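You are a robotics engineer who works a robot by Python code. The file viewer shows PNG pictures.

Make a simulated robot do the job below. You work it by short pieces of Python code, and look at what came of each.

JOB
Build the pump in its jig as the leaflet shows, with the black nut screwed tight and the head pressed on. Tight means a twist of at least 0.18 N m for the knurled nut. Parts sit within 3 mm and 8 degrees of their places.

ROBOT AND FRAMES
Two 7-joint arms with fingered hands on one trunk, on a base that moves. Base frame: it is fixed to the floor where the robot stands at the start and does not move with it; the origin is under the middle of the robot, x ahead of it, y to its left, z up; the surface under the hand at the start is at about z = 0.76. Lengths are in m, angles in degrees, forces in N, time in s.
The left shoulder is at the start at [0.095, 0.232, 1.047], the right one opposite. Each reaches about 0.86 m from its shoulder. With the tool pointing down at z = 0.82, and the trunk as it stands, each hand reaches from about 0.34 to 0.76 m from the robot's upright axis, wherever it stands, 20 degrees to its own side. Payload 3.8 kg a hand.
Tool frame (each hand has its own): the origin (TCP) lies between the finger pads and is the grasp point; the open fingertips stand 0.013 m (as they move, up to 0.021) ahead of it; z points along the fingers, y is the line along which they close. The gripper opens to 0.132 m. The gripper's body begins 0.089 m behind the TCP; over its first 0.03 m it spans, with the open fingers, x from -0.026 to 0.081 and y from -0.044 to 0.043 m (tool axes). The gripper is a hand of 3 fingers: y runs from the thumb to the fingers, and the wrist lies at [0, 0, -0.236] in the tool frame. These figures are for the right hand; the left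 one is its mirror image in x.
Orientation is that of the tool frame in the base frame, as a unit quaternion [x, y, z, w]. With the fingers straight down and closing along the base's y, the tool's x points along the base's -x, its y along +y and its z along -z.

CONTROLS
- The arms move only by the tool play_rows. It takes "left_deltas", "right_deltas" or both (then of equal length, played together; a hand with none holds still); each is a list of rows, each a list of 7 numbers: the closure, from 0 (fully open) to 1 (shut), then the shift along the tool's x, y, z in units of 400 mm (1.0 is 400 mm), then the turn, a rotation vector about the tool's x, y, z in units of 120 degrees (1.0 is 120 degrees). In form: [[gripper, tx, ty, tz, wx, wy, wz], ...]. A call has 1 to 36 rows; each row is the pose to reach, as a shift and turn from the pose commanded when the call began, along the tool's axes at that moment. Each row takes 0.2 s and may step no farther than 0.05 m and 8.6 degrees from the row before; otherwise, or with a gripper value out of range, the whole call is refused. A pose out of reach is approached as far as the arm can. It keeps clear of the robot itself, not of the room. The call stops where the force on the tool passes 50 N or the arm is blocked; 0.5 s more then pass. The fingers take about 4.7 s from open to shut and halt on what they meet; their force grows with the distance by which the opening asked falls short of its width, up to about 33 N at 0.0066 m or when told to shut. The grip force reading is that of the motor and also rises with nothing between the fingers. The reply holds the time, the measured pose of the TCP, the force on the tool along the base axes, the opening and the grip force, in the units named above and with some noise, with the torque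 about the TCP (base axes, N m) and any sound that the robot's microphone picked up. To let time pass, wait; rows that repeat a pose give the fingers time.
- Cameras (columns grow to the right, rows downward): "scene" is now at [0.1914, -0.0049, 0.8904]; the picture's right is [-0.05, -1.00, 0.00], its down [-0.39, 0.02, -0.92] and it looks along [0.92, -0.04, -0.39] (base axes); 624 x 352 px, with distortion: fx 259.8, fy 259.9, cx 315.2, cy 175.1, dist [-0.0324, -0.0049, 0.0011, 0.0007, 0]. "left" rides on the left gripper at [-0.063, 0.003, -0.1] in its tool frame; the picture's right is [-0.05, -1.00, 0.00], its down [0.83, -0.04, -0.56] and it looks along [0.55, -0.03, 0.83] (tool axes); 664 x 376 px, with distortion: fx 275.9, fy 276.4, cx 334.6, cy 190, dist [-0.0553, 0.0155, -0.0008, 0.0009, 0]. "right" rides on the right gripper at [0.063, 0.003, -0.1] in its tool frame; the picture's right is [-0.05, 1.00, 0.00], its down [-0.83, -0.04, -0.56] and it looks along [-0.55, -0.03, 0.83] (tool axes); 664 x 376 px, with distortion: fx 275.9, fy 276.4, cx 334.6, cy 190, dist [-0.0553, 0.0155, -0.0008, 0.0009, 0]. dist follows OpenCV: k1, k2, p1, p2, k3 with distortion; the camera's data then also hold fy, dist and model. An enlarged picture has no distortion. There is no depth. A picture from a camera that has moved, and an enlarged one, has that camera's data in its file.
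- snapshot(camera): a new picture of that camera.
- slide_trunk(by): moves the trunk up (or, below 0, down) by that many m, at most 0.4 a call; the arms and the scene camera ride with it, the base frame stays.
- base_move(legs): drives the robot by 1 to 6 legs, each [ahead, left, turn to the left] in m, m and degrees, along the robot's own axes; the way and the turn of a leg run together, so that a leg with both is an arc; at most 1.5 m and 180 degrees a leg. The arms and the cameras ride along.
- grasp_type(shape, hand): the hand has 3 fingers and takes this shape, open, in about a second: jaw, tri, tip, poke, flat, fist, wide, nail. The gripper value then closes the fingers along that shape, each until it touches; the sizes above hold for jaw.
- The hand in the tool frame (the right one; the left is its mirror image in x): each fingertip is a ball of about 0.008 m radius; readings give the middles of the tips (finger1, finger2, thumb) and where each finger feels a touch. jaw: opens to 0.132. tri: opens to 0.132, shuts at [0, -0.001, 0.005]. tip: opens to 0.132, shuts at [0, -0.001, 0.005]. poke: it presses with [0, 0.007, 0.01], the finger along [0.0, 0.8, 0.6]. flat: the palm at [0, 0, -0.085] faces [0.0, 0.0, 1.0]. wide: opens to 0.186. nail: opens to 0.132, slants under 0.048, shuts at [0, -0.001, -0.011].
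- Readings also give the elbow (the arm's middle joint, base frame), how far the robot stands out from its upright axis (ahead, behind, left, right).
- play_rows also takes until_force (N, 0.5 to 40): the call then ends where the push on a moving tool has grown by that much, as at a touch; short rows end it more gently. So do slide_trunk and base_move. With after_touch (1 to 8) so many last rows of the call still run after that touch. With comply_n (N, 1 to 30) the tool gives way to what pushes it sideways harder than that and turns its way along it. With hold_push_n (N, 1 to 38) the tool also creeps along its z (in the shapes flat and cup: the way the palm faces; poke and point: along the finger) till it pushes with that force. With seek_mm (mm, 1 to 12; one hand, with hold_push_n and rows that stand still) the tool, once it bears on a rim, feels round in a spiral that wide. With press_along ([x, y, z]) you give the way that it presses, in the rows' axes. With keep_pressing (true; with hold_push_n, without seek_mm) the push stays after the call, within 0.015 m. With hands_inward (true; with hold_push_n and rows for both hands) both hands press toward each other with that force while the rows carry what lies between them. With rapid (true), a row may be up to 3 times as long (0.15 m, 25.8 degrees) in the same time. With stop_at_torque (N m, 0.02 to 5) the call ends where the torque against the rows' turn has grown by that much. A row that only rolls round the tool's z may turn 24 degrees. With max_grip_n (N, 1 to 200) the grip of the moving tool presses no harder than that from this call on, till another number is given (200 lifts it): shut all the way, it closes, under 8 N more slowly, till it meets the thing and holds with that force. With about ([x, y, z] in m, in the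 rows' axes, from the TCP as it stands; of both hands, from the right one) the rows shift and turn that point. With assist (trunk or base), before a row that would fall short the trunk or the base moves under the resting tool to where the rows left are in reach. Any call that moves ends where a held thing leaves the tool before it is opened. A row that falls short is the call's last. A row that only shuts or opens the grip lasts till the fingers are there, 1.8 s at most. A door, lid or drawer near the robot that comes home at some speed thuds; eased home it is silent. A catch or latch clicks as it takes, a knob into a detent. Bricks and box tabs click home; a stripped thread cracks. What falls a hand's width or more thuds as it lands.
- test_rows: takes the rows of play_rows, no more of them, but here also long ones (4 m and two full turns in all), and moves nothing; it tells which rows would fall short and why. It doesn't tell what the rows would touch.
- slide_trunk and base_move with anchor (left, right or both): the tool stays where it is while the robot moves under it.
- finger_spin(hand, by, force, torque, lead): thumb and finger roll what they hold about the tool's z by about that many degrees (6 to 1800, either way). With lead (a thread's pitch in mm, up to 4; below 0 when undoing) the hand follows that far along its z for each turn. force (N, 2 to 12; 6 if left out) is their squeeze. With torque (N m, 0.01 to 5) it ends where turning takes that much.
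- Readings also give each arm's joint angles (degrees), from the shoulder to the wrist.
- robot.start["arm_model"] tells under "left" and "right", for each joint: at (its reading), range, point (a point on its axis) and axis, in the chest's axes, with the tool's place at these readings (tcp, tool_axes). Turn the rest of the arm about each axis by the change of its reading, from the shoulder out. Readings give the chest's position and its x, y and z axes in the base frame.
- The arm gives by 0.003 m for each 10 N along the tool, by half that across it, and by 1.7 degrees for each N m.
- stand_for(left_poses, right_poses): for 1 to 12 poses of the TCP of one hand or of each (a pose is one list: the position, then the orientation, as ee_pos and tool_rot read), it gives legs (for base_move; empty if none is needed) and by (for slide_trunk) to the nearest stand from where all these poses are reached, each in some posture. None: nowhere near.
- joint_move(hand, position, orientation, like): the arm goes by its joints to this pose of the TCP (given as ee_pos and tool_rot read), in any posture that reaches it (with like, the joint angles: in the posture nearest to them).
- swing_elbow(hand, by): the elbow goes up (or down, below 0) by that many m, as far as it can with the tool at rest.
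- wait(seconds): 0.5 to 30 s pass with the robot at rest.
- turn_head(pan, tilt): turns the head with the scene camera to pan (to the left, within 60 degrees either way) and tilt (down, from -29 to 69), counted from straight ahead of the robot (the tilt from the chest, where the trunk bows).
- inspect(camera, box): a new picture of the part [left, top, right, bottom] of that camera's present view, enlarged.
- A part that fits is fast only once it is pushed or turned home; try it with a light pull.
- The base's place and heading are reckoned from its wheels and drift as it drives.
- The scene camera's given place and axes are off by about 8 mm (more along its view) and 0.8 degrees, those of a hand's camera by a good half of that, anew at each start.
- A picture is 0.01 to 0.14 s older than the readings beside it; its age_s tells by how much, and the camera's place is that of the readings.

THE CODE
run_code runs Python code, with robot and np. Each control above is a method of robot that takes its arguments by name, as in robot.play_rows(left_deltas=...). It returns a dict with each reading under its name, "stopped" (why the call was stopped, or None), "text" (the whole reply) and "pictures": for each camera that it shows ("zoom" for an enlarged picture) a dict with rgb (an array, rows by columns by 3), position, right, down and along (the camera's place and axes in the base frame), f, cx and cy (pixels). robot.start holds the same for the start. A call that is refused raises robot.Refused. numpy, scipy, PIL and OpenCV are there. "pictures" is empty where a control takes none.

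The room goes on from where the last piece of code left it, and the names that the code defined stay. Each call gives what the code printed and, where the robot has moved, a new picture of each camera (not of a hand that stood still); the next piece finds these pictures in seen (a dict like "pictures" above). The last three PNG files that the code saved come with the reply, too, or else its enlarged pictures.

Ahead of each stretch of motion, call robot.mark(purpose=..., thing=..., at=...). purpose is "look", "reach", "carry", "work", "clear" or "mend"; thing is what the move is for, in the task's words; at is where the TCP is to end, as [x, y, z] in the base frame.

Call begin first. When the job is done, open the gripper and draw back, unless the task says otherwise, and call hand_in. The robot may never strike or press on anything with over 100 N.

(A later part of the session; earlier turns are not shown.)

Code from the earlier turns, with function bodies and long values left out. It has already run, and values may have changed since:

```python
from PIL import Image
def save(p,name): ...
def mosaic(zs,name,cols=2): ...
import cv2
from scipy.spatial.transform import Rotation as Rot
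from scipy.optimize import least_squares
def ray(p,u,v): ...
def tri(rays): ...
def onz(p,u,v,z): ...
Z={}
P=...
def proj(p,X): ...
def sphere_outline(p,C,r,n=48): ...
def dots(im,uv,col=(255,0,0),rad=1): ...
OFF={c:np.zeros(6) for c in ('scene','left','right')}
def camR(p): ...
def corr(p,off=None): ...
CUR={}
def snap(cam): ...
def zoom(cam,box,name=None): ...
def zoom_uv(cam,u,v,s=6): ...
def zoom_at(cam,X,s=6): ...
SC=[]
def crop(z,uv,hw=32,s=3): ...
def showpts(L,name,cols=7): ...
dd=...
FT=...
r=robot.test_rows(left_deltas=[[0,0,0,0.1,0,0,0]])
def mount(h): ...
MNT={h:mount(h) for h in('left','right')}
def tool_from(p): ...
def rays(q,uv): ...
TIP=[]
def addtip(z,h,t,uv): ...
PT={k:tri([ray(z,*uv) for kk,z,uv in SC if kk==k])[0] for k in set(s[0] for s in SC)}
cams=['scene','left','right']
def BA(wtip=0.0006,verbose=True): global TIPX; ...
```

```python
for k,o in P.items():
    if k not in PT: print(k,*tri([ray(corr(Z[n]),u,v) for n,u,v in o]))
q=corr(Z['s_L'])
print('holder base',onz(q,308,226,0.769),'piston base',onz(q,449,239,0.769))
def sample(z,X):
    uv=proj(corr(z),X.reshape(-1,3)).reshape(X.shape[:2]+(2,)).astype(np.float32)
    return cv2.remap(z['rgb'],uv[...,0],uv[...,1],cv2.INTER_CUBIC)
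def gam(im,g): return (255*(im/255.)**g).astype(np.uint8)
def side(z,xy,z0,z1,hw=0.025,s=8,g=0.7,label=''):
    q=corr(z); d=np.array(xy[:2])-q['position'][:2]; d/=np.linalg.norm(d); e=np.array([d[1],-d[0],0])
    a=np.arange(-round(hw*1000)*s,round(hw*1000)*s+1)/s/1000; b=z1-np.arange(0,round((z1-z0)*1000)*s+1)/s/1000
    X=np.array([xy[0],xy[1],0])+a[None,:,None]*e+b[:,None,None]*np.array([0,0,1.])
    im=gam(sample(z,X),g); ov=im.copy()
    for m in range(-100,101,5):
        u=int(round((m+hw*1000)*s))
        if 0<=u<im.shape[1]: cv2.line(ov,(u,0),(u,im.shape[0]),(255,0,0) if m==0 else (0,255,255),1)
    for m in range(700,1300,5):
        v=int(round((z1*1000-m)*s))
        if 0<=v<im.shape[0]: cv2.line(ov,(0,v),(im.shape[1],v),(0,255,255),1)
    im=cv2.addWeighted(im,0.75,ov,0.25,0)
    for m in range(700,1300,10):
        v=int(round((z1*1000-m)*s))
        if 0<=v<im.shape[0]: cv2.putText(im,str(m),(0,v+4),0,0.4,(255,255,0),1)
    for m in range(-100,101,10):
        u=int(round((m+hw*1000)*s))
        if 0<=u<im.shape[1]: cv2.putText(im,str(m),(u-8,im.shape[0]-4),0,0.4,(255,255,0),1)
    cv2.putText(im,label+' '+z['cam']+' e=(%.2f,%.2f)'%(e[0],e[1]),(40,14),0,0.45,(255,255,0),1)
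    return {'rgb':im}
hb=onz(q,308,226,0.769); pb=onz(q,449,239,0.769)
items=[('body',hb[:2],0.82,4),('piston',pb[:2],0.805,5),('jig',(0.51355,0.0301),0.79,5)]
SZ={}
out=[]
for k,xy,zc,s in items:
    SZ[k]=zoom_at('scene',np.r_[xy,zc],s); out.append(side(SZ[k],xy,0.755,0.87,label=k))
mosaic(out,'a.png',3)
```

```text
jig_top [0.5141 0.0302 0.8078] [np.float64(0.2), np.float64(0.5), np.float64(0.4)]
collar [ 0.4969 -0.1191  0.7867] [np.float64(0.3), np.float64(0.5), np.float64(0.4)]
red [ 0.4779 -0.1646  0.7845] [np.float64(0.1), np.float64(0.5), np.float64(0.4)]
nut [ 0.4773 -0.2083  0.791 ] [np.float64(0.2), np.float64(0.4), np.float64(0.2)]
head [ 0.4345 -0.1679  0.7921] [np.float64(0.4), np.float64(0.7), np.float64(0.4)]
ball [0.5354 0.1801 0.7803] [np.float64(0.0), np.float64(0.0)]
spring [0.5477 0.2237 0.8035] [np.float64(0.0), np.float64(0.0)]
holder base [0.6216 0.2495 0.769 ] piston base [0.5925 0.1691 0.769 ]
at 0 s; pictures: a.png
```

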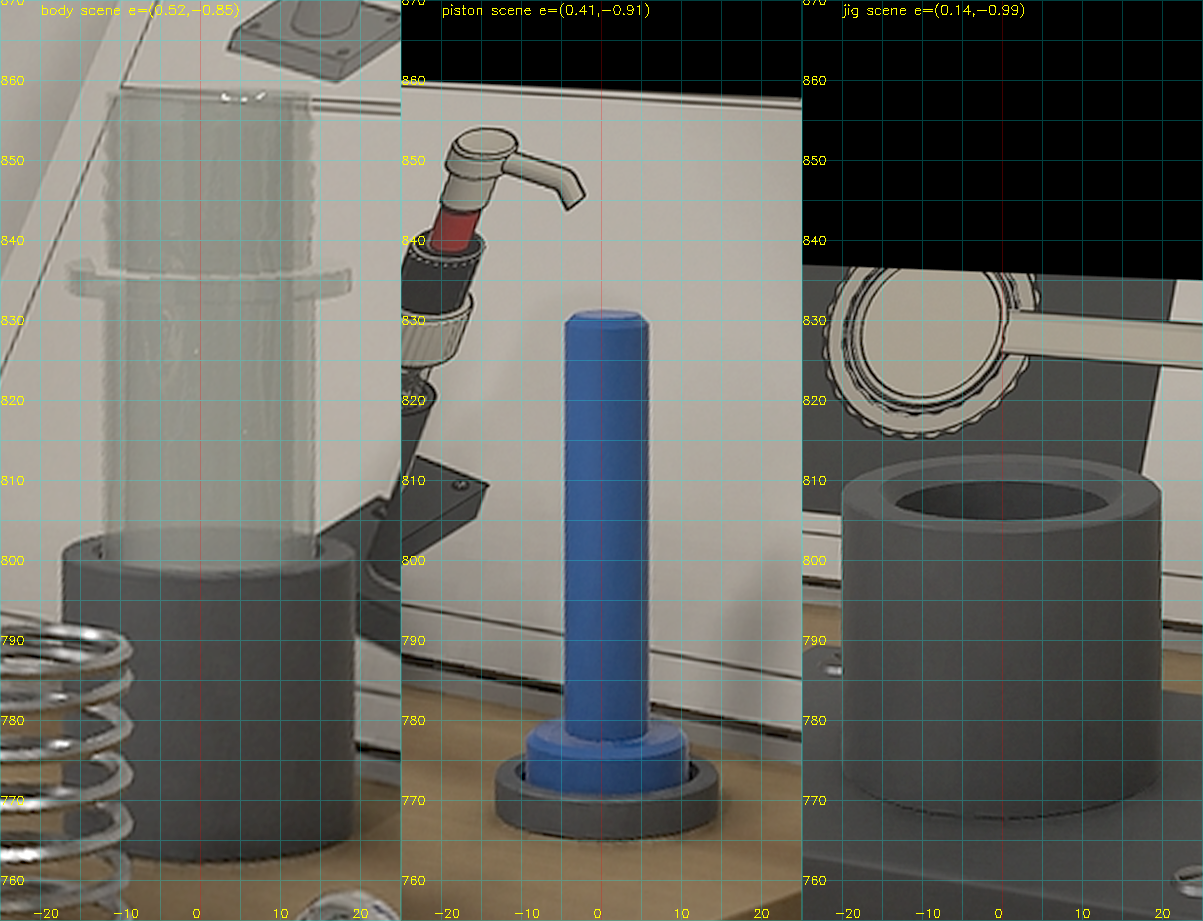

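```python
items=[('ball',(0.5354,0.1801),0.785,6),('spring',(0.5477,0.2237),0.785,6),('collar',(0.4969,-0.1191),0.78,6),('red',(0.4779,-0.1646),0.78,6),('nut',(0.4773,-0.2083),0.78,6),('head',(0.4345,-0.1679),0.78,5)]
out=[]
for k,xy,zc,s in items:
    SZ[k]=zoom_at('scene',np.r_[xy,zc],s); out.append(side(SZ[k],xy,0.755,0.812,hw=0.027,label=k))
mosaic(out,'a.png',3)
# leaflet corners
a=ray(corr(CUR['scene']),321.5,146); b=ray(corr(CUR['right']),368,197); print('leaf bottom right',tri([a,b]))
print('leaf bottom left',onz(corr(CUR['scene']),111,135,0.763))
zs=[zoom('scene',[255,0,335,45]),zoom('right',[355,280,500,376])]
print('panel5 corner',tri([ray(corr(zs[0]),545,664-350),ray(corr(zs[1]),100,479-377)]))
print('panel 4/5 corner',tri([ray(corr(zs[0]),213,674-350),ray(corr(zs[1]),282,504-377)]))
print('from above corner',tri([ray(corr(Z['s_jig']),1017-624,350-350+60),ray(corr(Z['r_leaf']),917-664,53)]))
def top(z,c,hw=0.03,s=8,g=0.7,label='',grid=True):
    n=round(hw*1000)*s; a=np.arange(-n,n+1)/s/1000
    X=np.array(c,float)+a[None,:,None]*np.array([0,-1.,0])+a[:,None,None]*np.array([-1.,0,0])
    im=gam(sample(z,X),g); ov=im.copy()
    for m in range(-100,101,5):
        u=n+m*s
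        if 0<=u<=2*n:
            col=(255,0,0) if m==0 else (0,255,255)
            if grid or m==0: cv2.line(ov,(u,0),(u,2*n),col,1); cv2.line(ov,(0,u),(2*n,u),col,1)
    im=cv2.addWeighted(im,0.78,ov,0.22,0)
    for m in range(-100,101,10):
        u=n+m*s
        if 0<=u<=2*n: cv2.putText(im,str(-m),(u-8,2*n-4),0,0.4,(255,255,0),1); cv2.putText(im,str(-m),(0,u+4),0,0.4,(255,255,0),1)
    cv2.putText(im,label+' '+z['cam']+' (x up,y left)',(40,14),0,0.45,(255,255,0),1)
    return {'rgb':im}
JIG=np.array([0.51355,0.0301])
def zavg(cam,X,s=6,n=4):
    zs=[zoom_at(cam,X,s) for i in range(n)]; z=zs[0]; z['rgb']=np.mean([q['rgb'] for q in zs],0).round().astype(np.uint8); return z
zl=zavg('left',np.r_[JIG,0.8],12); zr=zavg('right',np.r_[JIG,0.8],12)
mosaic([top(zl,np.r_[JIG,0.785],g=0.4),top(zr,np.r_[JIG,0.785],g=0.4),top(zl,np.r_[JIG,0.808]),top(zr,np.r_[JIG,0.808])],'b.png')
```

```text
leaf bottom right (array([ 0.584 , -0.0464,  0.7675]), [np.float64(0.6), np.float64(0.6)])
leaf bottom left [0.7192 0.3757 0.763 ]
panel5 corner (array([ 0.6748, -0.0613,  0.9266]), [np.float64(0.2), np.float64(0.2)])
panel 4/5 corner (array([0.6964, 0.015 , 0.9265]), [np.float64(0.1), np.float64(0.1)])
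from above corner (array([0.5987, 0.0201, 0.7911]), [np.float64(0.5), np.float64(0.5)])
at 0 s; pictures: a.png, b.png
```

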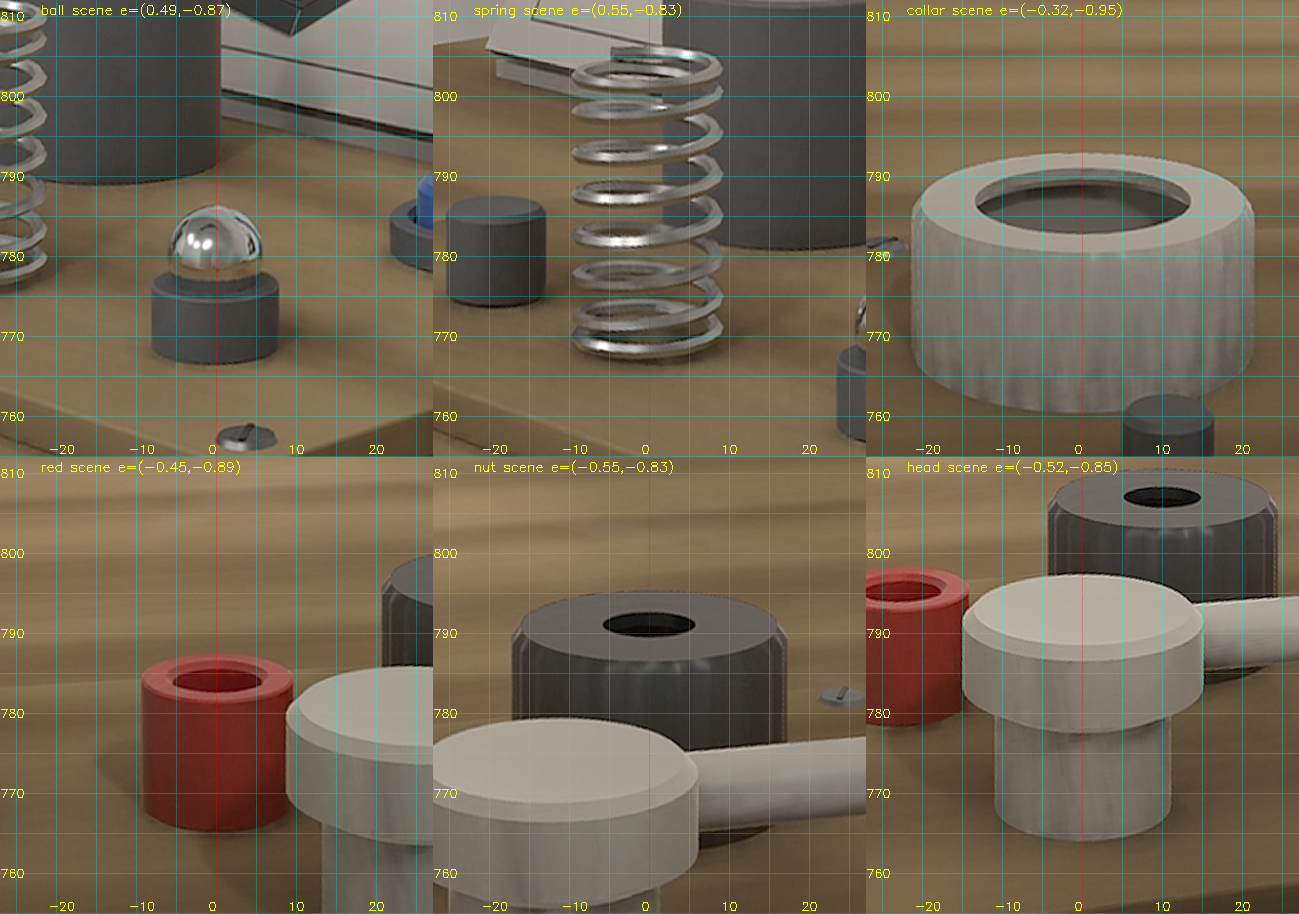

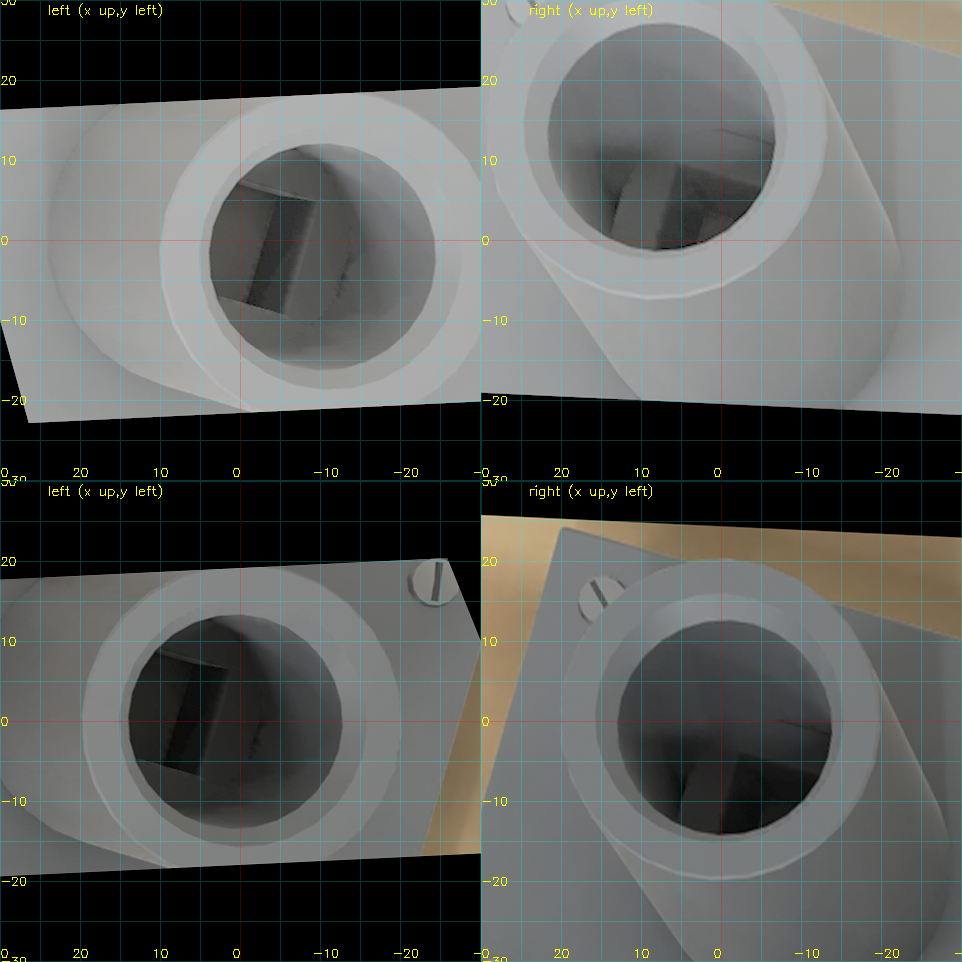

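```python
R0=np.array([[-1.,0,0],[0,1,0],[0,0,-1]])
def RY(yaw): return Rot.from_euler('z',yaw,degrees=True).as_matrix()@R0
def ypr(R): return Rot.from_matrix(R@R0.T).as_euler('zyx',degrees=True)
G={'left':0.0,'right':0.0}; LOG=[]
def gv(gap): return float(np.clip(1-gap/0.132,0,1))
def pose(h): return tool_from(snap(h))
def path(pts,rad=0.03):
    pts=[np.array(p,float) for p in pts]; out=[pts[0]]
    rads=rad if hasattr(rad,'__len__') else [rad]*len(pts)
    for i in range(1,len(pts)-1):
        a,b,c=pts[i-1:i+2]; la,lc=np.linalg.norm(a-b),np.linalg.norm(c-b); rr=rads[i-1]
        A=b+(a-b)*min(rr,la*(0.5 if i>1 else 1))/la; C=b+(c-b)*min(rr,lc*(0.5 if i<len(pts)-2 else 1))/lc
        for t in np.linspace(0,1,15): out.append((1-t)**2*A+2*t*(1-t)*b+t*t*C)
    out.append(pts[-1]); out=np.array(out)
    s=np.r_[0,np.cumsum(np.linalg.norm(np.diff(out,axis=0),axis=1)+1e-9)]
    return out,s
def prof(n,ramp=0.3):
    t=(np.arange(n)+0.5)/n; v=np.sin(np.pi/2*np.clip(np.minimum(t,1-t)/ramp,0,1))**1.5; return np.cumsum(v)/v.sum()
def mkrows(h,pts,R=None,g=None,v=0.15,n=None,rad=0.03,rwin=(0,1),gwin=(0,1),P0=None):
    p0,Rs=pose(h) if P0 is None else P0
    out,s=path([p0]+list(pts),rad); L=s[-1]
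    rv=np.zeros(3) if R is None else Rot.from_matrix(Rs.T@R).as_rotvec(degrees=True)
    g1=G[h] if g is None else g
    if n is None: n=max(2,int(np.ceil(L/(v*0.2)*1.35)))
    while True:
        f=prof(n); rows=[]
        for i,x in enumerate(f):
            p=np.array([np.interp(x*L,s,out[:,k]) for k in range(3)])
            fr=np.clip((x-rwin[0])/(rwin[1]-rwin[0]),0,1); fg=np.clip(((i+1)/n-gwin[0])/(gwin[1]-gwin[0]),0,1)
            rows.append([G[h]+(g1-G[h])*fg]+list(Rs.T@(p-p0)/0.4)+list(rv*fr/120))
        a=np.diff(np.r_[np.zeros((1,7)),np.array(rows)],axis=0)
        if np.linalg.norm(a[:,1:4],axis=1).max()*0.4<0.048 and np.linalg.norm(a[:,4:],axis=1).max()*120<8.3: break
        n+=1
    assert n<=36,n
    return [[float(x) for x in r] for r in rows]
def report(r,h,full=False):
    p,R=pose(h); LOG.append((h,r,p,R))
    if full: print(r['text'])
    else:
        std=('t','left_','right_','trunk','robot x','stands','chest','head')
        for l in r['text'].split('\n'):
            k=l.split(':')[0]
            if k not in robot.start: print('  >',l)
    print('t',r['t'],'stopped',r['stopped'],'| pos',p,'ypr',ypr(R).round(2),'read',r[h+'_ee_pos'],'\n  F',r[h+'_contact_force'],'T',r[h+'_ft_torque'],'gap',r[h+'_finger_gap'],'grip',r[h+'_grasp_force'],'\n  tips',r[h+'_fingertips'],'\n  q',r[h+'_joint angles'],'base',r.get('robot x, y, heading'),'chest',r.get('chest position'))
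def play(h,rows,full=False,**kw):
    r=robot.play_rows(**{h+'_deltas':rows},**kw); G[h]=rows[-1][0]; report(r,h,full); return r
def test(h,rows): print(len(rows),robot.test_rows(**{h+'_deltas':rows})['text'])
q=corr(SZ['body']); d=hb[:2]-q['position'][:2]; d/=np.linalg.norm(d)
BODY=hb[:2]-0.008*d+0.0012*np.array([d[1],-d[0]]); print(BODY)
test('left',mkrows('left',[np.r_[BODY,0.96],np.r_[BODY,0.85]],RY(0),gv(0.06)))
test('left',mkrows('left',[np.r_[JIG,0.96],np.r_[JIG,0.85]],RY(0),gv(0.06)))
test('left',mkrows('left',[[0.535,0.18,0.9],[0.535,0.18,0.785]],RY(0),gv(0.06)))
test('right',mkrows('right',[np.r_[JIG,0.96],np.r_[JIG,0.83]],RY(0),gv(0.06)))
test('right',mkrows('right',[[0.435,-0.168,0.9],[0.435,-0.168,0.785]],RY(0),gv(0.06)))
```

```text
[0.6154 0.2443]
14 every row is in reach
left fingertips at the last pose, as now bent (base frame): [[0.628, 0.318, 0.844], [0.604, 0.318, 0.844], [0.616, 0.169, 0.845]]
15 every row is in reach
left fingertips at the last pose, as now bent (base frame): [[0.526, 0.104, 0.843], [0.502, 0.104, 0.843], [0.514, -0.045, 0.844]]
15 every row is in reach
left fingertips at the last pose, as now bent (base frame): [[0.547, 0.254, 0.779], [0.523, 0.254, 0.779], [0.535, 0.105, 0.78]]
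17 every row is in reach
right fingertips at the last pose, as now bent (base frame): [[0.501, 0.105, 0.825], [0.525, 0.105, 0.825], [0.514, -0.044, 0.826]]
15 every row is in reach
right fingertips at the last pose, as now bent (base frame): [[0.423, -0.093, 0.78], [0.447, -0.093, 0.78], [0.436, -0.242, 0.781]]
at 0 s; pictures: scene
```

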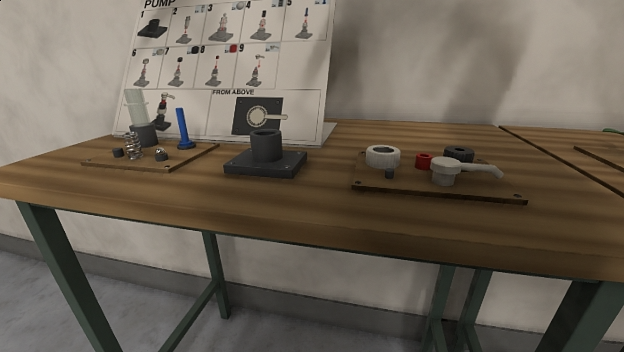

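```python
robot.mark(purpose='reach',thing='pump body',at=[float(BODY[0]),float(BODY[1]),0.854])
r=play('left',mkrows('left',[[0.570,0.240,0.925]],RY(0),gv(0.065),n=12),full=True)
snap('scene'); snap('right'); print(CUR['scene']['position'],CUR['scene']['along'],CUR['right']['position'])
```

```text
t: 2.9
left_ee_pos: [0.57, 0.2386, 0.9249]
left_tool_rot: [-0.001, 1.0, 0.0, 0.0]
left_contact_force: [-0.7, -1.6, -0.3]
left_ft_torque: [-0.02, -0.01, 0.01]
left_finger_gap: 0.0647
left_grasp_force: 0.1
left_shape: jaw
left_fingertips: [[-0.0126, 0.0395, 0.0056], [0.0119, 0.0401, 0.0053], [0.0001, -0.0417, 0.0041]]
left_joint angles: [129.5, 71.7, -84.8, 87.8, -73.5, 93.4, -45.5]
left_elbow: [0.3379, 0.4273, 1.1332]
right_ee_pos: [0.3579, -0.0991, 1.0715]
right_tool_rot: [0.001, 1.0, -0.001, 0.0]
right_contact_force: [0.2, 0.5, 0.9]
right_ft_torque: [-0.04, 0.01, -0.02]
right_finger_gap: 0.132
right_grasp_force: 0.0
right_shape: jaw
right_fingertips: [[0.012, 0.0736, 0.0047], [-0.0118, 0.0737, 0.0043], [0.0001, -0.0752, 0.0048]]
right_joint angles: [134.0, 58.3, -47.8, 112.2, 125.4, -115.2, 7.1]
right_elbow: [0.363, -0.3631, 1.1685]
left joints allow a turn about the tool's z of: [120.0, -220.0]
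trunk travel left (down, up): [-0.333, 0.148]
robot x, y, heading: [-0.0011, -0.0031, 0.2]
stands out: [0.657, 0.281, 0.5, 0.434]
chest position: [0.05, -0.0006, 1.0327]
chest axes: [[0.8627, 0.0, -0.5057], [0.0, 1.0, 0.0], [0.5057, 0.0, 0.8627]]
head pan, tilt: [-2.8, 23.2]
t 2.9 stopped None | pos [0.5697 0.2394 0.9261] ypr [0.05 0.12 0.01] read [0.57, 0.2386, 0.9249] 
  F [-0.7, -1.6, -0.3] T [-0.02, -0.01, 0.01] gap 0.0647 grip 0.1 
  tips [[-0.0126, 0.0395, 0.0056], [0.0119, 0.0401, 0.0053], [0.0001, -0.0417, 0.0041]] 
  q [129.5, 71.7, -84.8, 87.8, -73.5, 93.4, -45.5] base [-0.0011, -0.0031, 0.2] chest [0.05, -0.0006, 1.0327]
[ 0.1913 -0.0049  0.8899] [ 0.918  -0.0445 -0.394 ] [ 0.295  -0.0963  1.1715]
at 3 s; pictures: scene, left
```

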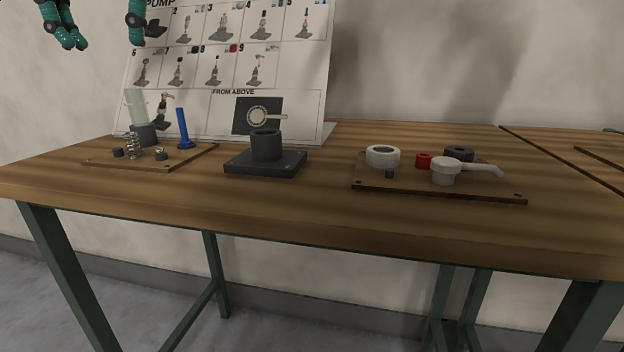

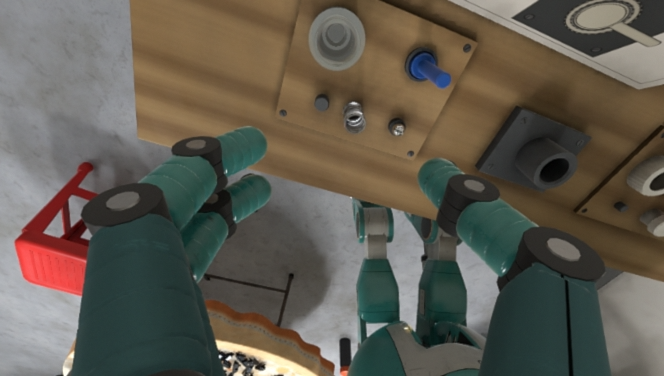

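```python
def visible(cam,X,m=8):
    q=corr(CUR[cam]); u,v=proj(q,X)[0]; H,W=q['rgb'].shape[:2]
    return m<u<W-m and m<v<H-m and (X-q['position'])@q['along']>0
def screws(cam,keys,s=4):
    L=[]
    for k in keys:
        if visible(cam,PT[k]):
            z=zoom_at(cam,PT[k],s); L.append([k,z,proj(corr(z),PT[k])[0]])
    return L
N1=screws('left',['L_nl','L_nr','L_fr','jig_nl','jig_fl','jig_fr','R_nl'])
showpts(N1,'a.png')
p,R=pose('left'); tips=np.array(r['left_fingertips'])
F1=[zoom('scene',[30,0,160,65]),zoom('left',[190,110,310,220]),zoom('left',[400,140,500,220])]
out=[]
for z in F1:
    im=z['rgb'].copy()
    for t in tips: dots(im,proj(corr(z),sphere_outline(corr(z),p+R@t,0.008,32)),rad=0.8)
    out.append({'rgb':im})
mosaic(out,'b.png')
zb=zavg('left',np.r_[BODY,0.83],5)
zp=zoom_at('left',np.r_[pb[:2],0.8],5)
mosaic([top(zb,np.r_[BODY,0.8585],hw=0.025,g=1),top(zb,np.r_[BODY,0.78],hw=0.025,g=1,grid=False),top(zp,np.r_[pb[:2],0.831],hw=0.025),top(zp,np.r_[pb[:2],0.7765],hw=0.025)],'c.png')
```

```text
at 3 s; pictures: a.png, b.png, c.png
```

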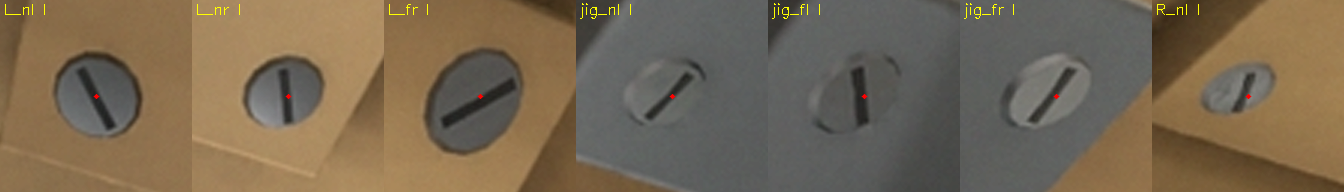

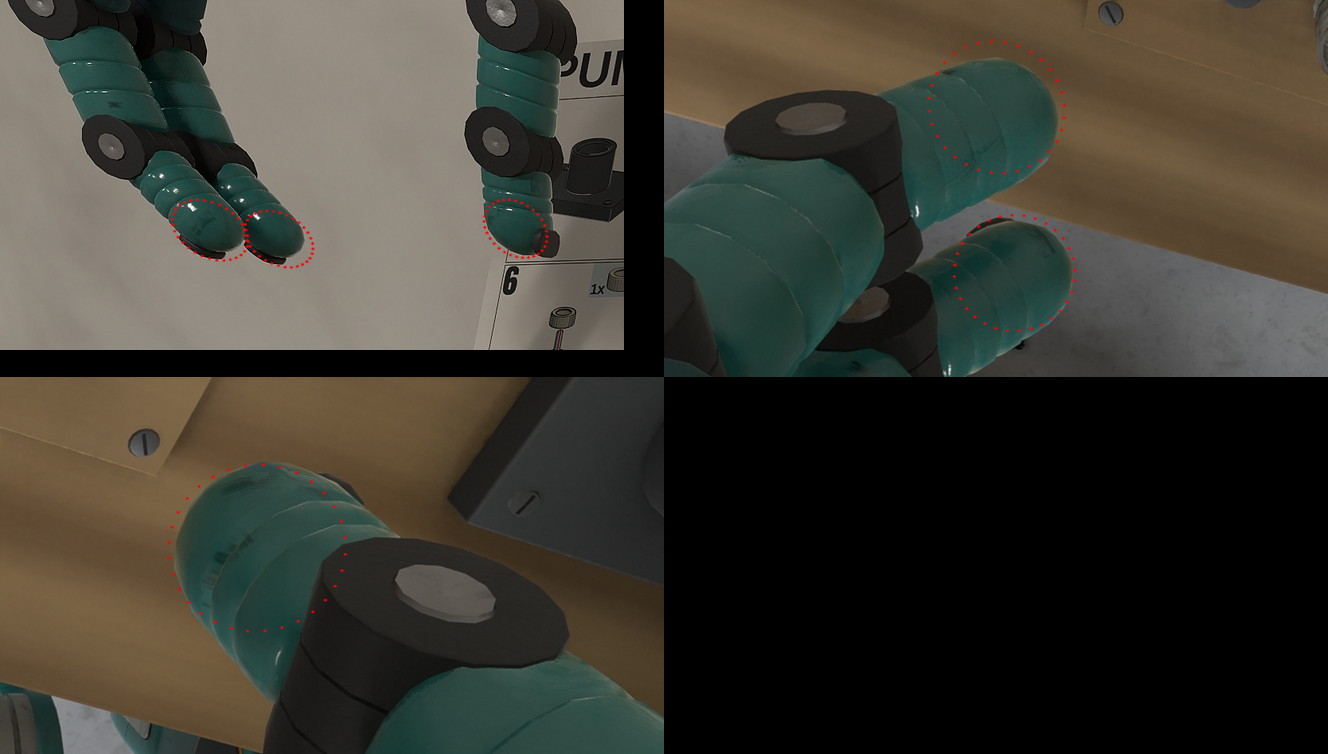

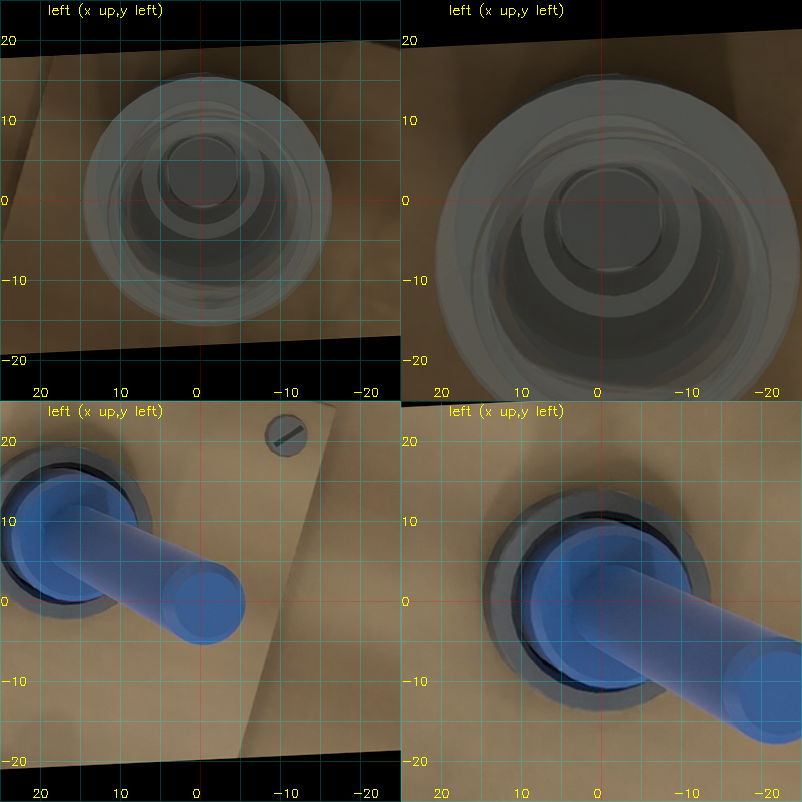

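```python
for s,d in zip(N1,[(0,3),(-3,0),(-1,6),(-2,-1),(-3,0),(-3,-2),(-4,-4)]): s[2]=s[2]+np.array(d)/3
SC+=N1
addtip(F1[0],'left',[-0.012,0.040,0.005],[(240,222),(243,236),(238,247),(226,252),(208,249)])
addtip(F1[0],'left',[0.012,0.040,0.005],[(298,224),(304,238),(301,251),(288,258),(272,255)])
addtip(F1[0],'left',[0,-0.0412,0.0042],[(485,220),(491,238),(503,250),(518,255)])
addtip(F1[1],'left',[-0.012,0.040,0.005],np.array([(985,59),(1012,60),(1035,72),(1051,93),(1057,120),(1052,146)])-[664,0])
addtip(F1[1],'left',[0.012,0.040,0.005],np.array([(1030,221),(1052,230),(1067,250),(1072,274),(1066,297),(1050,314)])-[664,0])
addtip(F1[2],'left',[0,-0.0412,0.0042],np.array([(180,585),(175,548),(186,514),(208,485),(236,468),(266,462),(295,466)])-[0,377])
_=BA()
zb=zavg('left',np.r_[BODY-0.001,0.78],12,8)
t=top(zb,np.r_[BODY-[0.002,0.001],0.78],hw=0.014,s=25,g=1,grid=False)
n=14*25; a=np.arange(-n,n+1)/25/1000
X=np.r_[BODY-[0.002,0.001],0.78]+a[None,:,None]*np.array([0,-1.,0])+a[:,None,None]*np.array([-1.,0,0])
im=sample(zb,X).astype(float).mean(2); lo,hi=np.percentile(im,[2,99]); im=np.clip((im-lo)/(hi-lo),0,1)*255
Image.fromarray(im.astype(np.uint8)).save('a.png')
```

```text
rms [0.69, 3.08, 1.07, 0.76] tip r 0.009933410457283754
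scene [10.3774  8.7658 -3.8555] [0.3256 0.2215 0.6241] sd [0.55   0.6629 0.5336] [0.0643 0.0692 0.0374]
left [-3.8816 -0.0813  0.9716] [-0.5908 -0.018   0.2983] sd [0.2953 0.3388 0.5833] [0.0347 0.072  0.0552]
right [ 1.1759 -1.4482  2.4236] [-0.0581  0.6501 -0.2741] sd [0.4788 0.5012 0.5817] [0.0952 0.0595 0.0866]
L_fr [0.6072 0.1313 0.7674] [0.3 0.3 0.6]
L_nl [0.5421 0.2913 0.7673] [0.3 0.3 0.6]
L_nr [0.5049 0.1601 0.7672] [0.3 0.3 0.6]
R_fl [ 0.54   -0.104   0.7673] [0.6 0.3 0.6]
R_fr [ 0.4972 -0.254   0.7673] [0.8 0.5 0.6]
R_nl [ 0.438  -0.0752  0.7671] [0.6 0.4 0.6]
R_nr [ 0.3951 -0.2251  0.7672] [0.7 0.5 0.6]
jig_fl [0.5488 0.058  0.7731] [0.4 0.3 0.6]
jig_fr [ 0.5291 -0.0113  0.7731] [0.5 0.3 0.6]
jig_nl [0.4968 0.0727 0.7731] [0.4 0.3 0.6]
jig_nr [0.477  0.0033 0.7731] [0.5 0.3 0.6]
at 3 s; pictures: a.png
```

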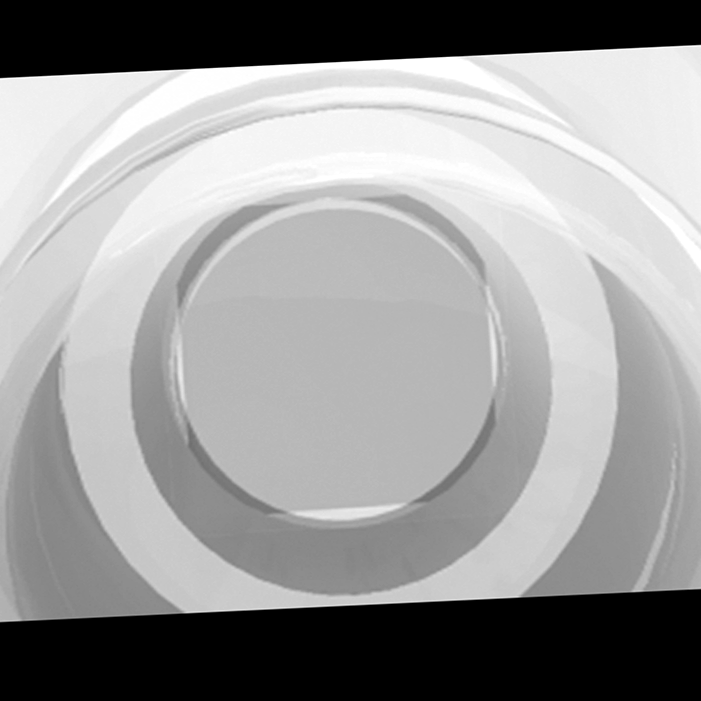

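```python
a,b=TIP[6],TIP[7]; TIP[6]=(a[0],b[1],a[2]); TIP[7]=(b[0],a[1],b[2])
_=BA()
from scipy.ndimage import map_coordinates, gaussian_filter
def edges(z,X,Nrm,w,sig=1.0):
    """strongest colour edge along 3D normals, within +-w m; returns px, strength"""
    q=corr(z); t=np.linspace(-w,w,61)
    uv=proj(q,(X[:,None,:]+t[None,:,None]*Nrm[:,None,:]).reshape(-1,3)).reshape(len(X),61,2)
    if '_g' not in z: z['_g']=np.stack([gaussian_filter(np.sqrt(z['rgb'][...,c].astype(float)),sig) for c in range(3)],-1)
    pr=np.stack([map_coordinates(z['_g'][...,c],[uv[...,1],uv[...,0]],order=3,mode='nearest') for c in range(3)],-1)
    g=np.linalg.norm(np.gradient(pr,axis=1),axis=2)*np.exp(-0.5*(t/w/1.2)**2); i=g.argmax(1); k=np.arange(len(X))
    H,W=z['rgb'].shape[:2]; e=uv[k,i]; ok=(i>0)&(i<60)&(e[:,0]>1)&(e[:,0]<W-2)&(e[:,1]>1)&(e[:,1]<H-2)
    return e[ok]
def fitcirc(z,c,r,arcs=((0,360),),w=0.0012,fixr=False):
    c=np.array(c,float); th=np.radians(np.concatenate([np.arange(a,b,4) for a,b in arcs])); Nn=np.c_[np.cos(th),np.sin(th),0*th]
    for ww in (w,w/2):
        e=edges(z,c+r*Nn,Nn,ww); o,d=rays(corr(z),e); X=o+d*((c[2]-o[2])/d[:,2])[:,None]
        s=least_squares(lambda x:np.r_[np.linalg.norm(X[:,:2]-x[:2],axis=1)-(r if fixr else x[2]),1e-3*(x[2]-r)]*1000,np.r_[c[:2],r],loss='cauchy',f_scale=0.1,x_scale=0.001)
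        c[:2]=s.x[:2]; r=s.x[2]
    return c,round(float(r),5),round(float(np.median(abs(s.fun))),2)
def fitsil(z,xy,r,z0,z1,w=0.0015):
    """silhouette of an upright cylinder: axis point, radius, lean (deg, to the picture's right)"""
    q=corr(z); d=np.array(xy[:2])-q['position'][:2]; d/=np.linalg.norm(d); e=np.array([d[1],-d[0],0]); n=np.r_[d,0]; c=np.r_[xy[:2],0]
    zz=np.linspace(z0,z1,30); zm=(z0+z1)/2; res=[]
    for sg in (-1,1):
        X=c+sg*r*e+np.outer(zz,[0,0,1]); px=edges(z,X,np.tile(e,(30,1)),w); o,dd=rays(q,px); Y=o+dd*(((c-o)@n)/(dd@n))[:,None]
        a=(Y-c)@e; s=least_squares(lambda x:(a-x[0]-x[1]*(Y[:,2]-zm))*1000,[np.median(a),0],loss='cauchy',f_scale=0.1,x_scale=[0.001,0.05]); res.append(s.x)
    m=(res[0]+res[1])/2
    return (c+m[0]*e)[:2],round(float(res[1][0]-res[0][0])/2,5),round(float(np.degrees(m[1])),2),e[:2]
def cross2(fs):
    A=np.array([f[3] for f in fs]); b=np.array([f[0]@f[3] for f in fs]); x=np.linalg.lstsq(A,b,rcond=None)[0]
    return x,np.linalg.lstsq(A,np.array([f[2] for f in fs]),rcond=None)[0].round(2),((A@x-b)*1000).round(2),[f[1] for f in fs]
zb=zavg('left',np.r_[BODY,0.83],5)
print('flange',fitcirc(zb,np.r_[BODY-[0.001,0.001],0.835],0.0175))
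print('body sil',fitsil(SZ['body'],BODY,0.013,0.806,0.83))
print('piston top',fitcirc(zp,np.r_[pb[:2],0.829],0.005,arcs=((160,330),)),fitsil(SZ['piston'],pb[:2],0.005,0.785,0.825))
print(cross2([fitsil(SZ['piston'],pb[:2],0.005,0.785,0.825),fitsil(zp,pb[:2],0.005,0.805,0.825)]))
print('jig',fitcirc(zl,np.r_[JIG,0.8075],0.02),fitcirc(zr,np.r_[JIG,0.8075],0.02),fitsil(SZ['jig'],JIG,0.02,0.79,0.805))
```

```text
rms [0.36, 0.47, 1.0, 0.15] tip r 0.007541279011034893
scene [11.086   5.3869 -4.6324] [0.0088 0.2564 0.6233] sd [0.5483 0.5529 0.5124] [0.0641 0.0682 0.0377]
left [-3.6983  1.2448 -0.1418] [-0.5401  0.1072  0.2429] sd [0.3121 0.3121 0.449 ] [0.0337 0.073  0.0542]
right [1.3548 1.8093 0.5157] [ 0.1688  0.5101 -0.4002] sd [0.4569 0.5125 0.5091] [0.0945 0.0573 0.0862]
L_fr [0.6072 0.1304 0.7687] [0.3 0.3 0.4]
L_nl [0.542  0.2904 0.7688] [0.3 0.3 0.4]
L_nr [0.5049 0.1593 0.7687] [0.3 0.3 0.4]
R_fl [ 0.5406 -0.1052  0.7687] [0.6 0.3 0.4]
R_fr [ 0.498  -0.2557  0.7687] [0.8 0.5 0.4]
R_nl [ 0.4384 -0.0762  0.7687] [0.5 0.4 0.4]
R_nr [ 0.3957 -0.2268  0.7688] [0.7 0.5 0.4]
jig_fl [0.549  0.0571 0.7747] [0.4 0.3 0.4]
jig_fr [ 0.5294 -0.0123  0.7747] [0.5 0.3 0.4]
jig_nl [0.497  0.0719 0.7747] [0.4 0.3 0.4]
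jig_nr [0.4773 0.0024 0.7747] [0.4 0.3 0.4]
flange (array([0.6128, 0.2433, 0.835 ]), 0.01773, 0.02)
body sil (array([0.6153, 0.2445]), 0.01301, 0.11, array([ 0.5165, -0.8563]))
piston top (array([0.5918, 0.1682, 0.829 ]), 0.00528, 0.01) (array([0.5927, 0.1686]), 0.00526, 0.08, array([ 0.4125, -0.911 ]))
(array([0.5918, 0.1682]), array([ 0.15, -0.02]), array([0., 0.]), [0.00526, 0.00531])
jig (array([0.513 , 0.0298, 0.8075]), 0.01996, 0.03) (array([0.5132, 0.0299, 0.8075]), 0.02004, 0.04) (array([0.5136, 0.03  ]), 0.02006, -0.15, array([ 0.1377, -0.9905]))
at 3 s; pictures: 140_zoom.png, 141_zoom.png, 142_zoom.png
```

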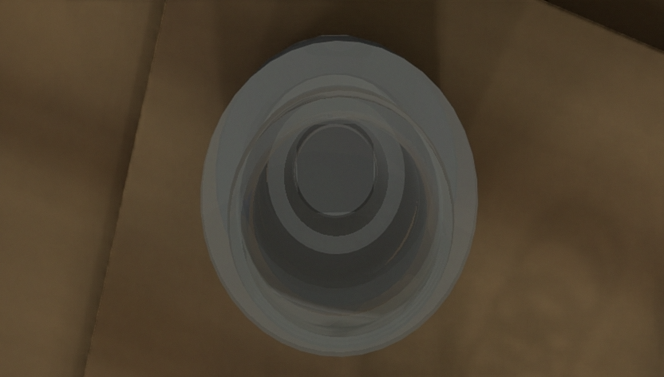

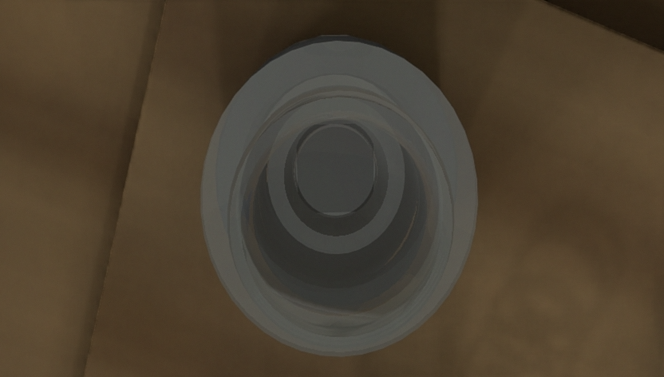

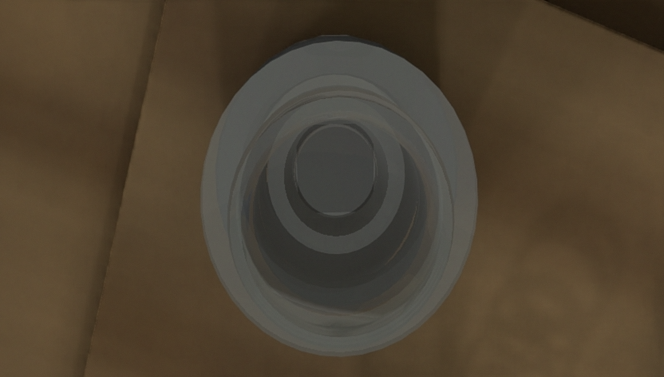

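```python
BODY=np.array([0.6128,0.2432]); PIST=np.array([0.5918,0.1682]); JIG=np.array([0.5131,0.0298])
zball=zavg('left',[0.535,0.18,0.78],6); zspr=zavg('left',[0.547,0.2237,0.79],6)
def tcp_for(xy,z,yaw,off=(0,0)):
    return np.r_[xy,z]-RY(yaw)@np.array([off[0],off[1],0])
T=tcp_for(BODY,0.853,20,(0,0.0014))
r=play('left',mkrows('left',[T+[0,0,0.04],T],RY(20),gv(0.042),n=8,rwin=(0,0.8)))
r=play('left',[[1,0,0,0,0,0,0]]*2,max_grip_n=14)
z1=zoom_at('scene',np.r_[BODY,0.84],4); z2=zoom_at('left',np.r_[BODY,0.85],2.5)
mosaic([z1,z2],'a.png')
```

```text
> left joints allow a turn about the tool's z of: [140.0, -210.0]
t 5.0 stopped None | pos [0.6143 0.2444 0.8519] ypr [19.97 -0.39 -0.13] read [0.6153, 0.2434, 0.8498] 
  F [0.3, -1.3, 1.1] T [0.01, 0.01, 0.04] gap 0.0415 grip 0.1 
  tips [[-0.0115, 0.0287, 0.0049], [0.0119, 0.0282, 0.0044], [0.0002, -0.0292, 0.0046]] 
  q [122.6, 65.5, -87.4, 78.0, -77.3, 85.8, -31.6] base [-0.0011, -0.0031, 0.2] chest [0.05, -0.0006, 1.0327]
  > left_mean force: [-0.07, 0.0, 0.1]
  > left_touch: [[-0.0069, 0.0118, 0.0048], [0.009, 0.0143, 0.0047], [0.0007, -0.0102, 0.0036]]
  > right_mean force: [0.22, -0.07, 0.04]
  > left joints allow a turn about the tool's z of: [140.0, -210.0]
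t 7.0 stopped None | pos [0.6143 0.2445 0.8519] ypr [19.97 -0.39 -0.15] read [0.6153, 0.2435, 0.8498] 
  F [-0.4, -0.2, 0.1] T [-0.04, 0.01, -0.03] gap 0.0157 grip 11.7 
  tips [[-0.0122, 0.0155, 0.0055], [0.012, 0.0195, 0.0067], [-0.0005, -0.0166, 0.0035]] 
  q [122.6, 65.5, -87.4, 78.0, -77.3, 85.8, -31.6] base [-0.0011, -0.0031, 0.2] chest [0.0501, -0.0006, 1.0327]
at 7 s; pictures: scene, left, a.png
```

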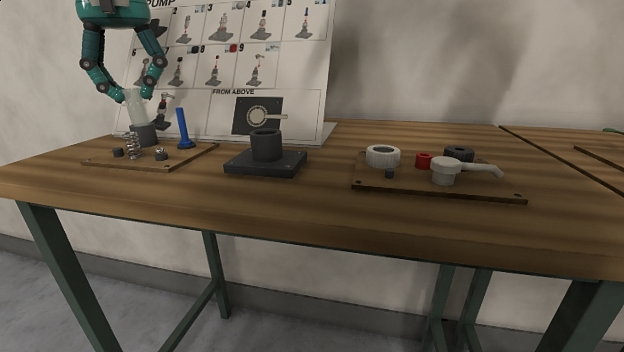

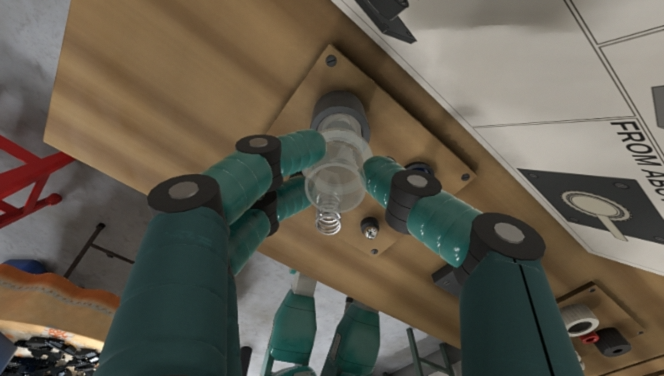

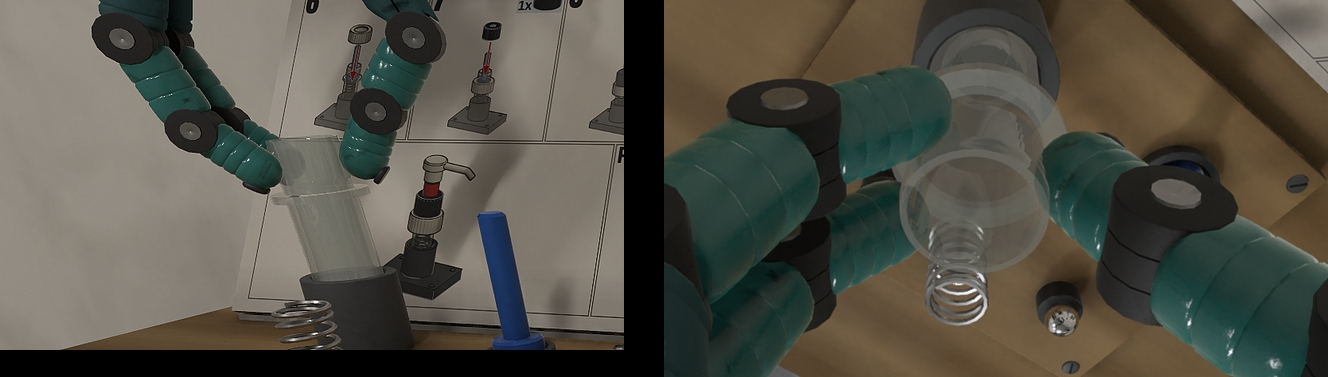

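```python
PT['L_fl']=PT['L_nl']+PT['L_fr']-PT['L_nr']
N2=screws('left',['L_fl','L_nr','L_fr','R_fl','R_fr'],s=3)
showpts(N2,'a.png')
print(fitsil(z1,BODY+[0,0.001],0.013,0.806,0.83,w=0.002))
mosaic([side(z1,BODY,0.79,0.87,hw=0.035),side(z2,BODY,0.79,0.87,hw=0.035)],'b.png')
```

```text
(array([0.6128, 0.2443]), 0.01298, -2.77, array([ 0.5187, -0.8549]))
at 7 s; pictures: a.png, b.png
```

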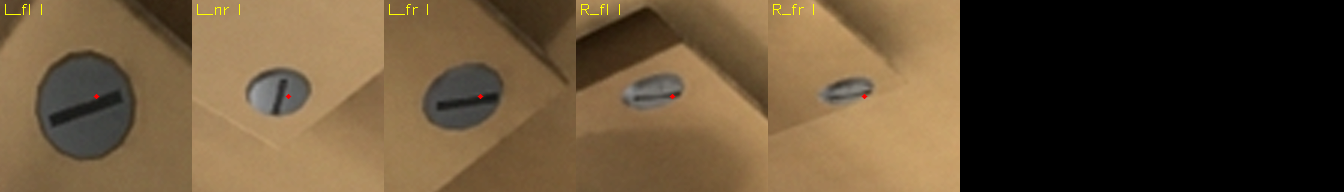

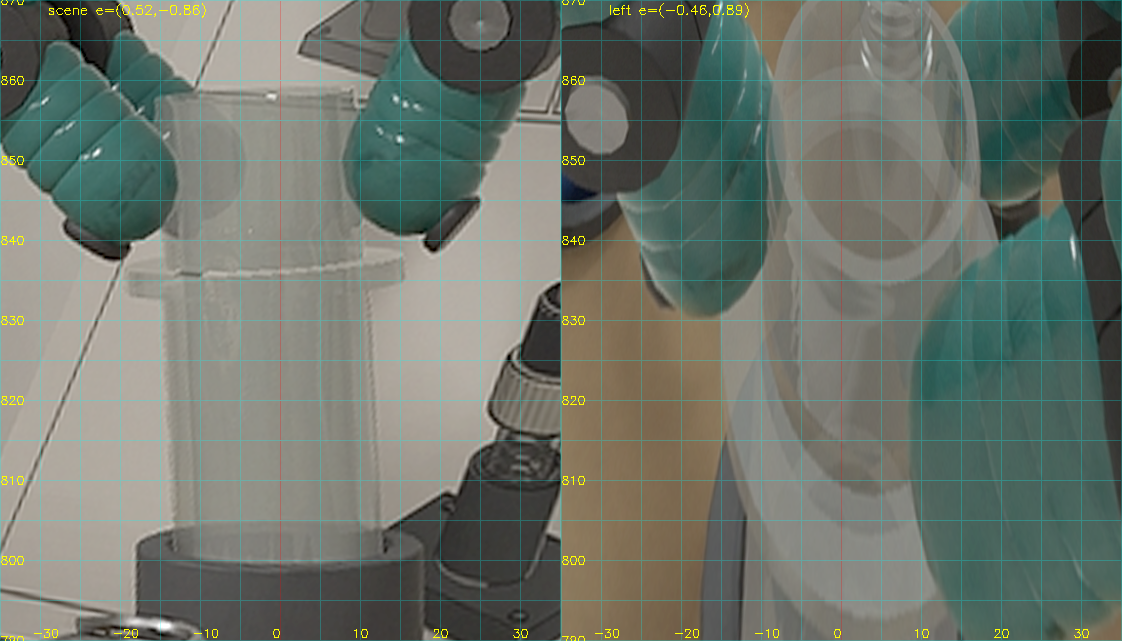

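```python
for s,d in zip(N2,[(-10,12),(-9,1),(-12,6),(-14,0),(-12,-1)]): s[2]=s[2]+np.array(d)/3
SC+=N2; _=BA()
p,R=pose('left')
T=tcp_for(JIG,0.902,0,(0,0.002))
robot.mark(purpose='carry',thing='pump body',at=[float(T[0]),float(T[1]),0.858])
up=np.array([-0.0005,0.001,0.09])
r=play('left',mkrows('left',[p+up,[T[0]+0.03,T[1]+0.06,0.94],T],RY(0),n=20,rad=[0.035,0.06],rwin=(0.2,0.9)))
snap('scene');snap('right')
z1=zoom_at('scene',np.r_[JIG,0.855],3); z2=zoom_at('left',np.r_[JIG,0.86],2); z3=zoom_at('right',np.r_[JIG,0.85],4)
mosaic([side(z,JIG,0.79,0.915,hw=0.028) for z in (z1,z2,z3)],'a.png',3)
```

```text
rms [0.83, 0.81, 1.08, 0.51] tip r 0.007795398404812717
scene [11.5325  6.601  -6.3298] [-0.0666  0.3373  0.6794] sd [0.5186 0.5467 0.383 ] [0.0619 0.0624 0.0342]
left [-2.5638  1.5503  0.9828] [-0.671   0.0098  0.2986] sd [0.2488 0.2891 0.4235] [0.0203 0.0642 0.0471]
right [0.705  1.9566 0.1991] [ 0.4919  0.4623 -0.2725] sd [0.4514 0.5085 0.4391] [0.082  0.0564 0.0759]
L_fl [0.6424 0.2605 0.7678] [0.3 0.2 0.4]
L_fr [0.6053 0.1294 0.7678] [0.3 0.2 0.4]
L_nl [0.5404 0.2896 0.7679] [0.2 0.2 0.4]
L_nr [0.503  0.1585 0.7678] [0.2 0.2 0.4]
R_fl [ 0.5381 -0.106   0.7678] [0.5 0.3 0.4]
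R_fr [ 0.4953 -0.2564  0.7678] [0.6 0.4 0.4]
R_nl [ 0.4361 -0.077   0.7679] [0.4 0.3 0.4]
R_nr [ 0.3931 -0.2275  0.7679] [0.6 0.4 0.4]
jig_fl [0.547  0.0562 0.7738] [0.3 0.2 0.4]
jig_fr [ 0.5273 -0.0132  0.7738] [0.4 0.2 0.4]
jig_nl [0.495  0.0711 0.7739] [0.3 0.2 0.4]
jig_nr [0.4752 0.0017 0.7739] [0.3 0.3 0.4]
  > left joints allow a turn about the tool's z of: [150.0, -220.0]
  > heard: thud
  > stopped in row 15 (left hand): the held thing left the tool; the commanded pose is now the measured one
t 10.2 stopped stopped in row 15 (left hand): the held thing left the tool; the commanded pose is now the measured one | pos [0.5422 0.0794 0.9295] ypr [3.27 0.4  0.37] read [0.5408, 0.0778, 0.9288] 
  F [0.2, -0.1, 0.3] T [0.02, -0.03, -0.01] gap 0.0016 grip 0.0 
  tips [[-0.0118, 0.0097, 0.0043], [0.0119, 0.0101, 0.0047], [-0.0005, -0.0063, 0.0024]] 
  q [133.9, 52.8, -83.8, 87.6, -71.4, 92.3, -23.0] base [-0.0011, -0.0031, 0.2] chest [0.05, -0.0009, 1.0333]
at 11 s; pictures: scene, left, a.png
```

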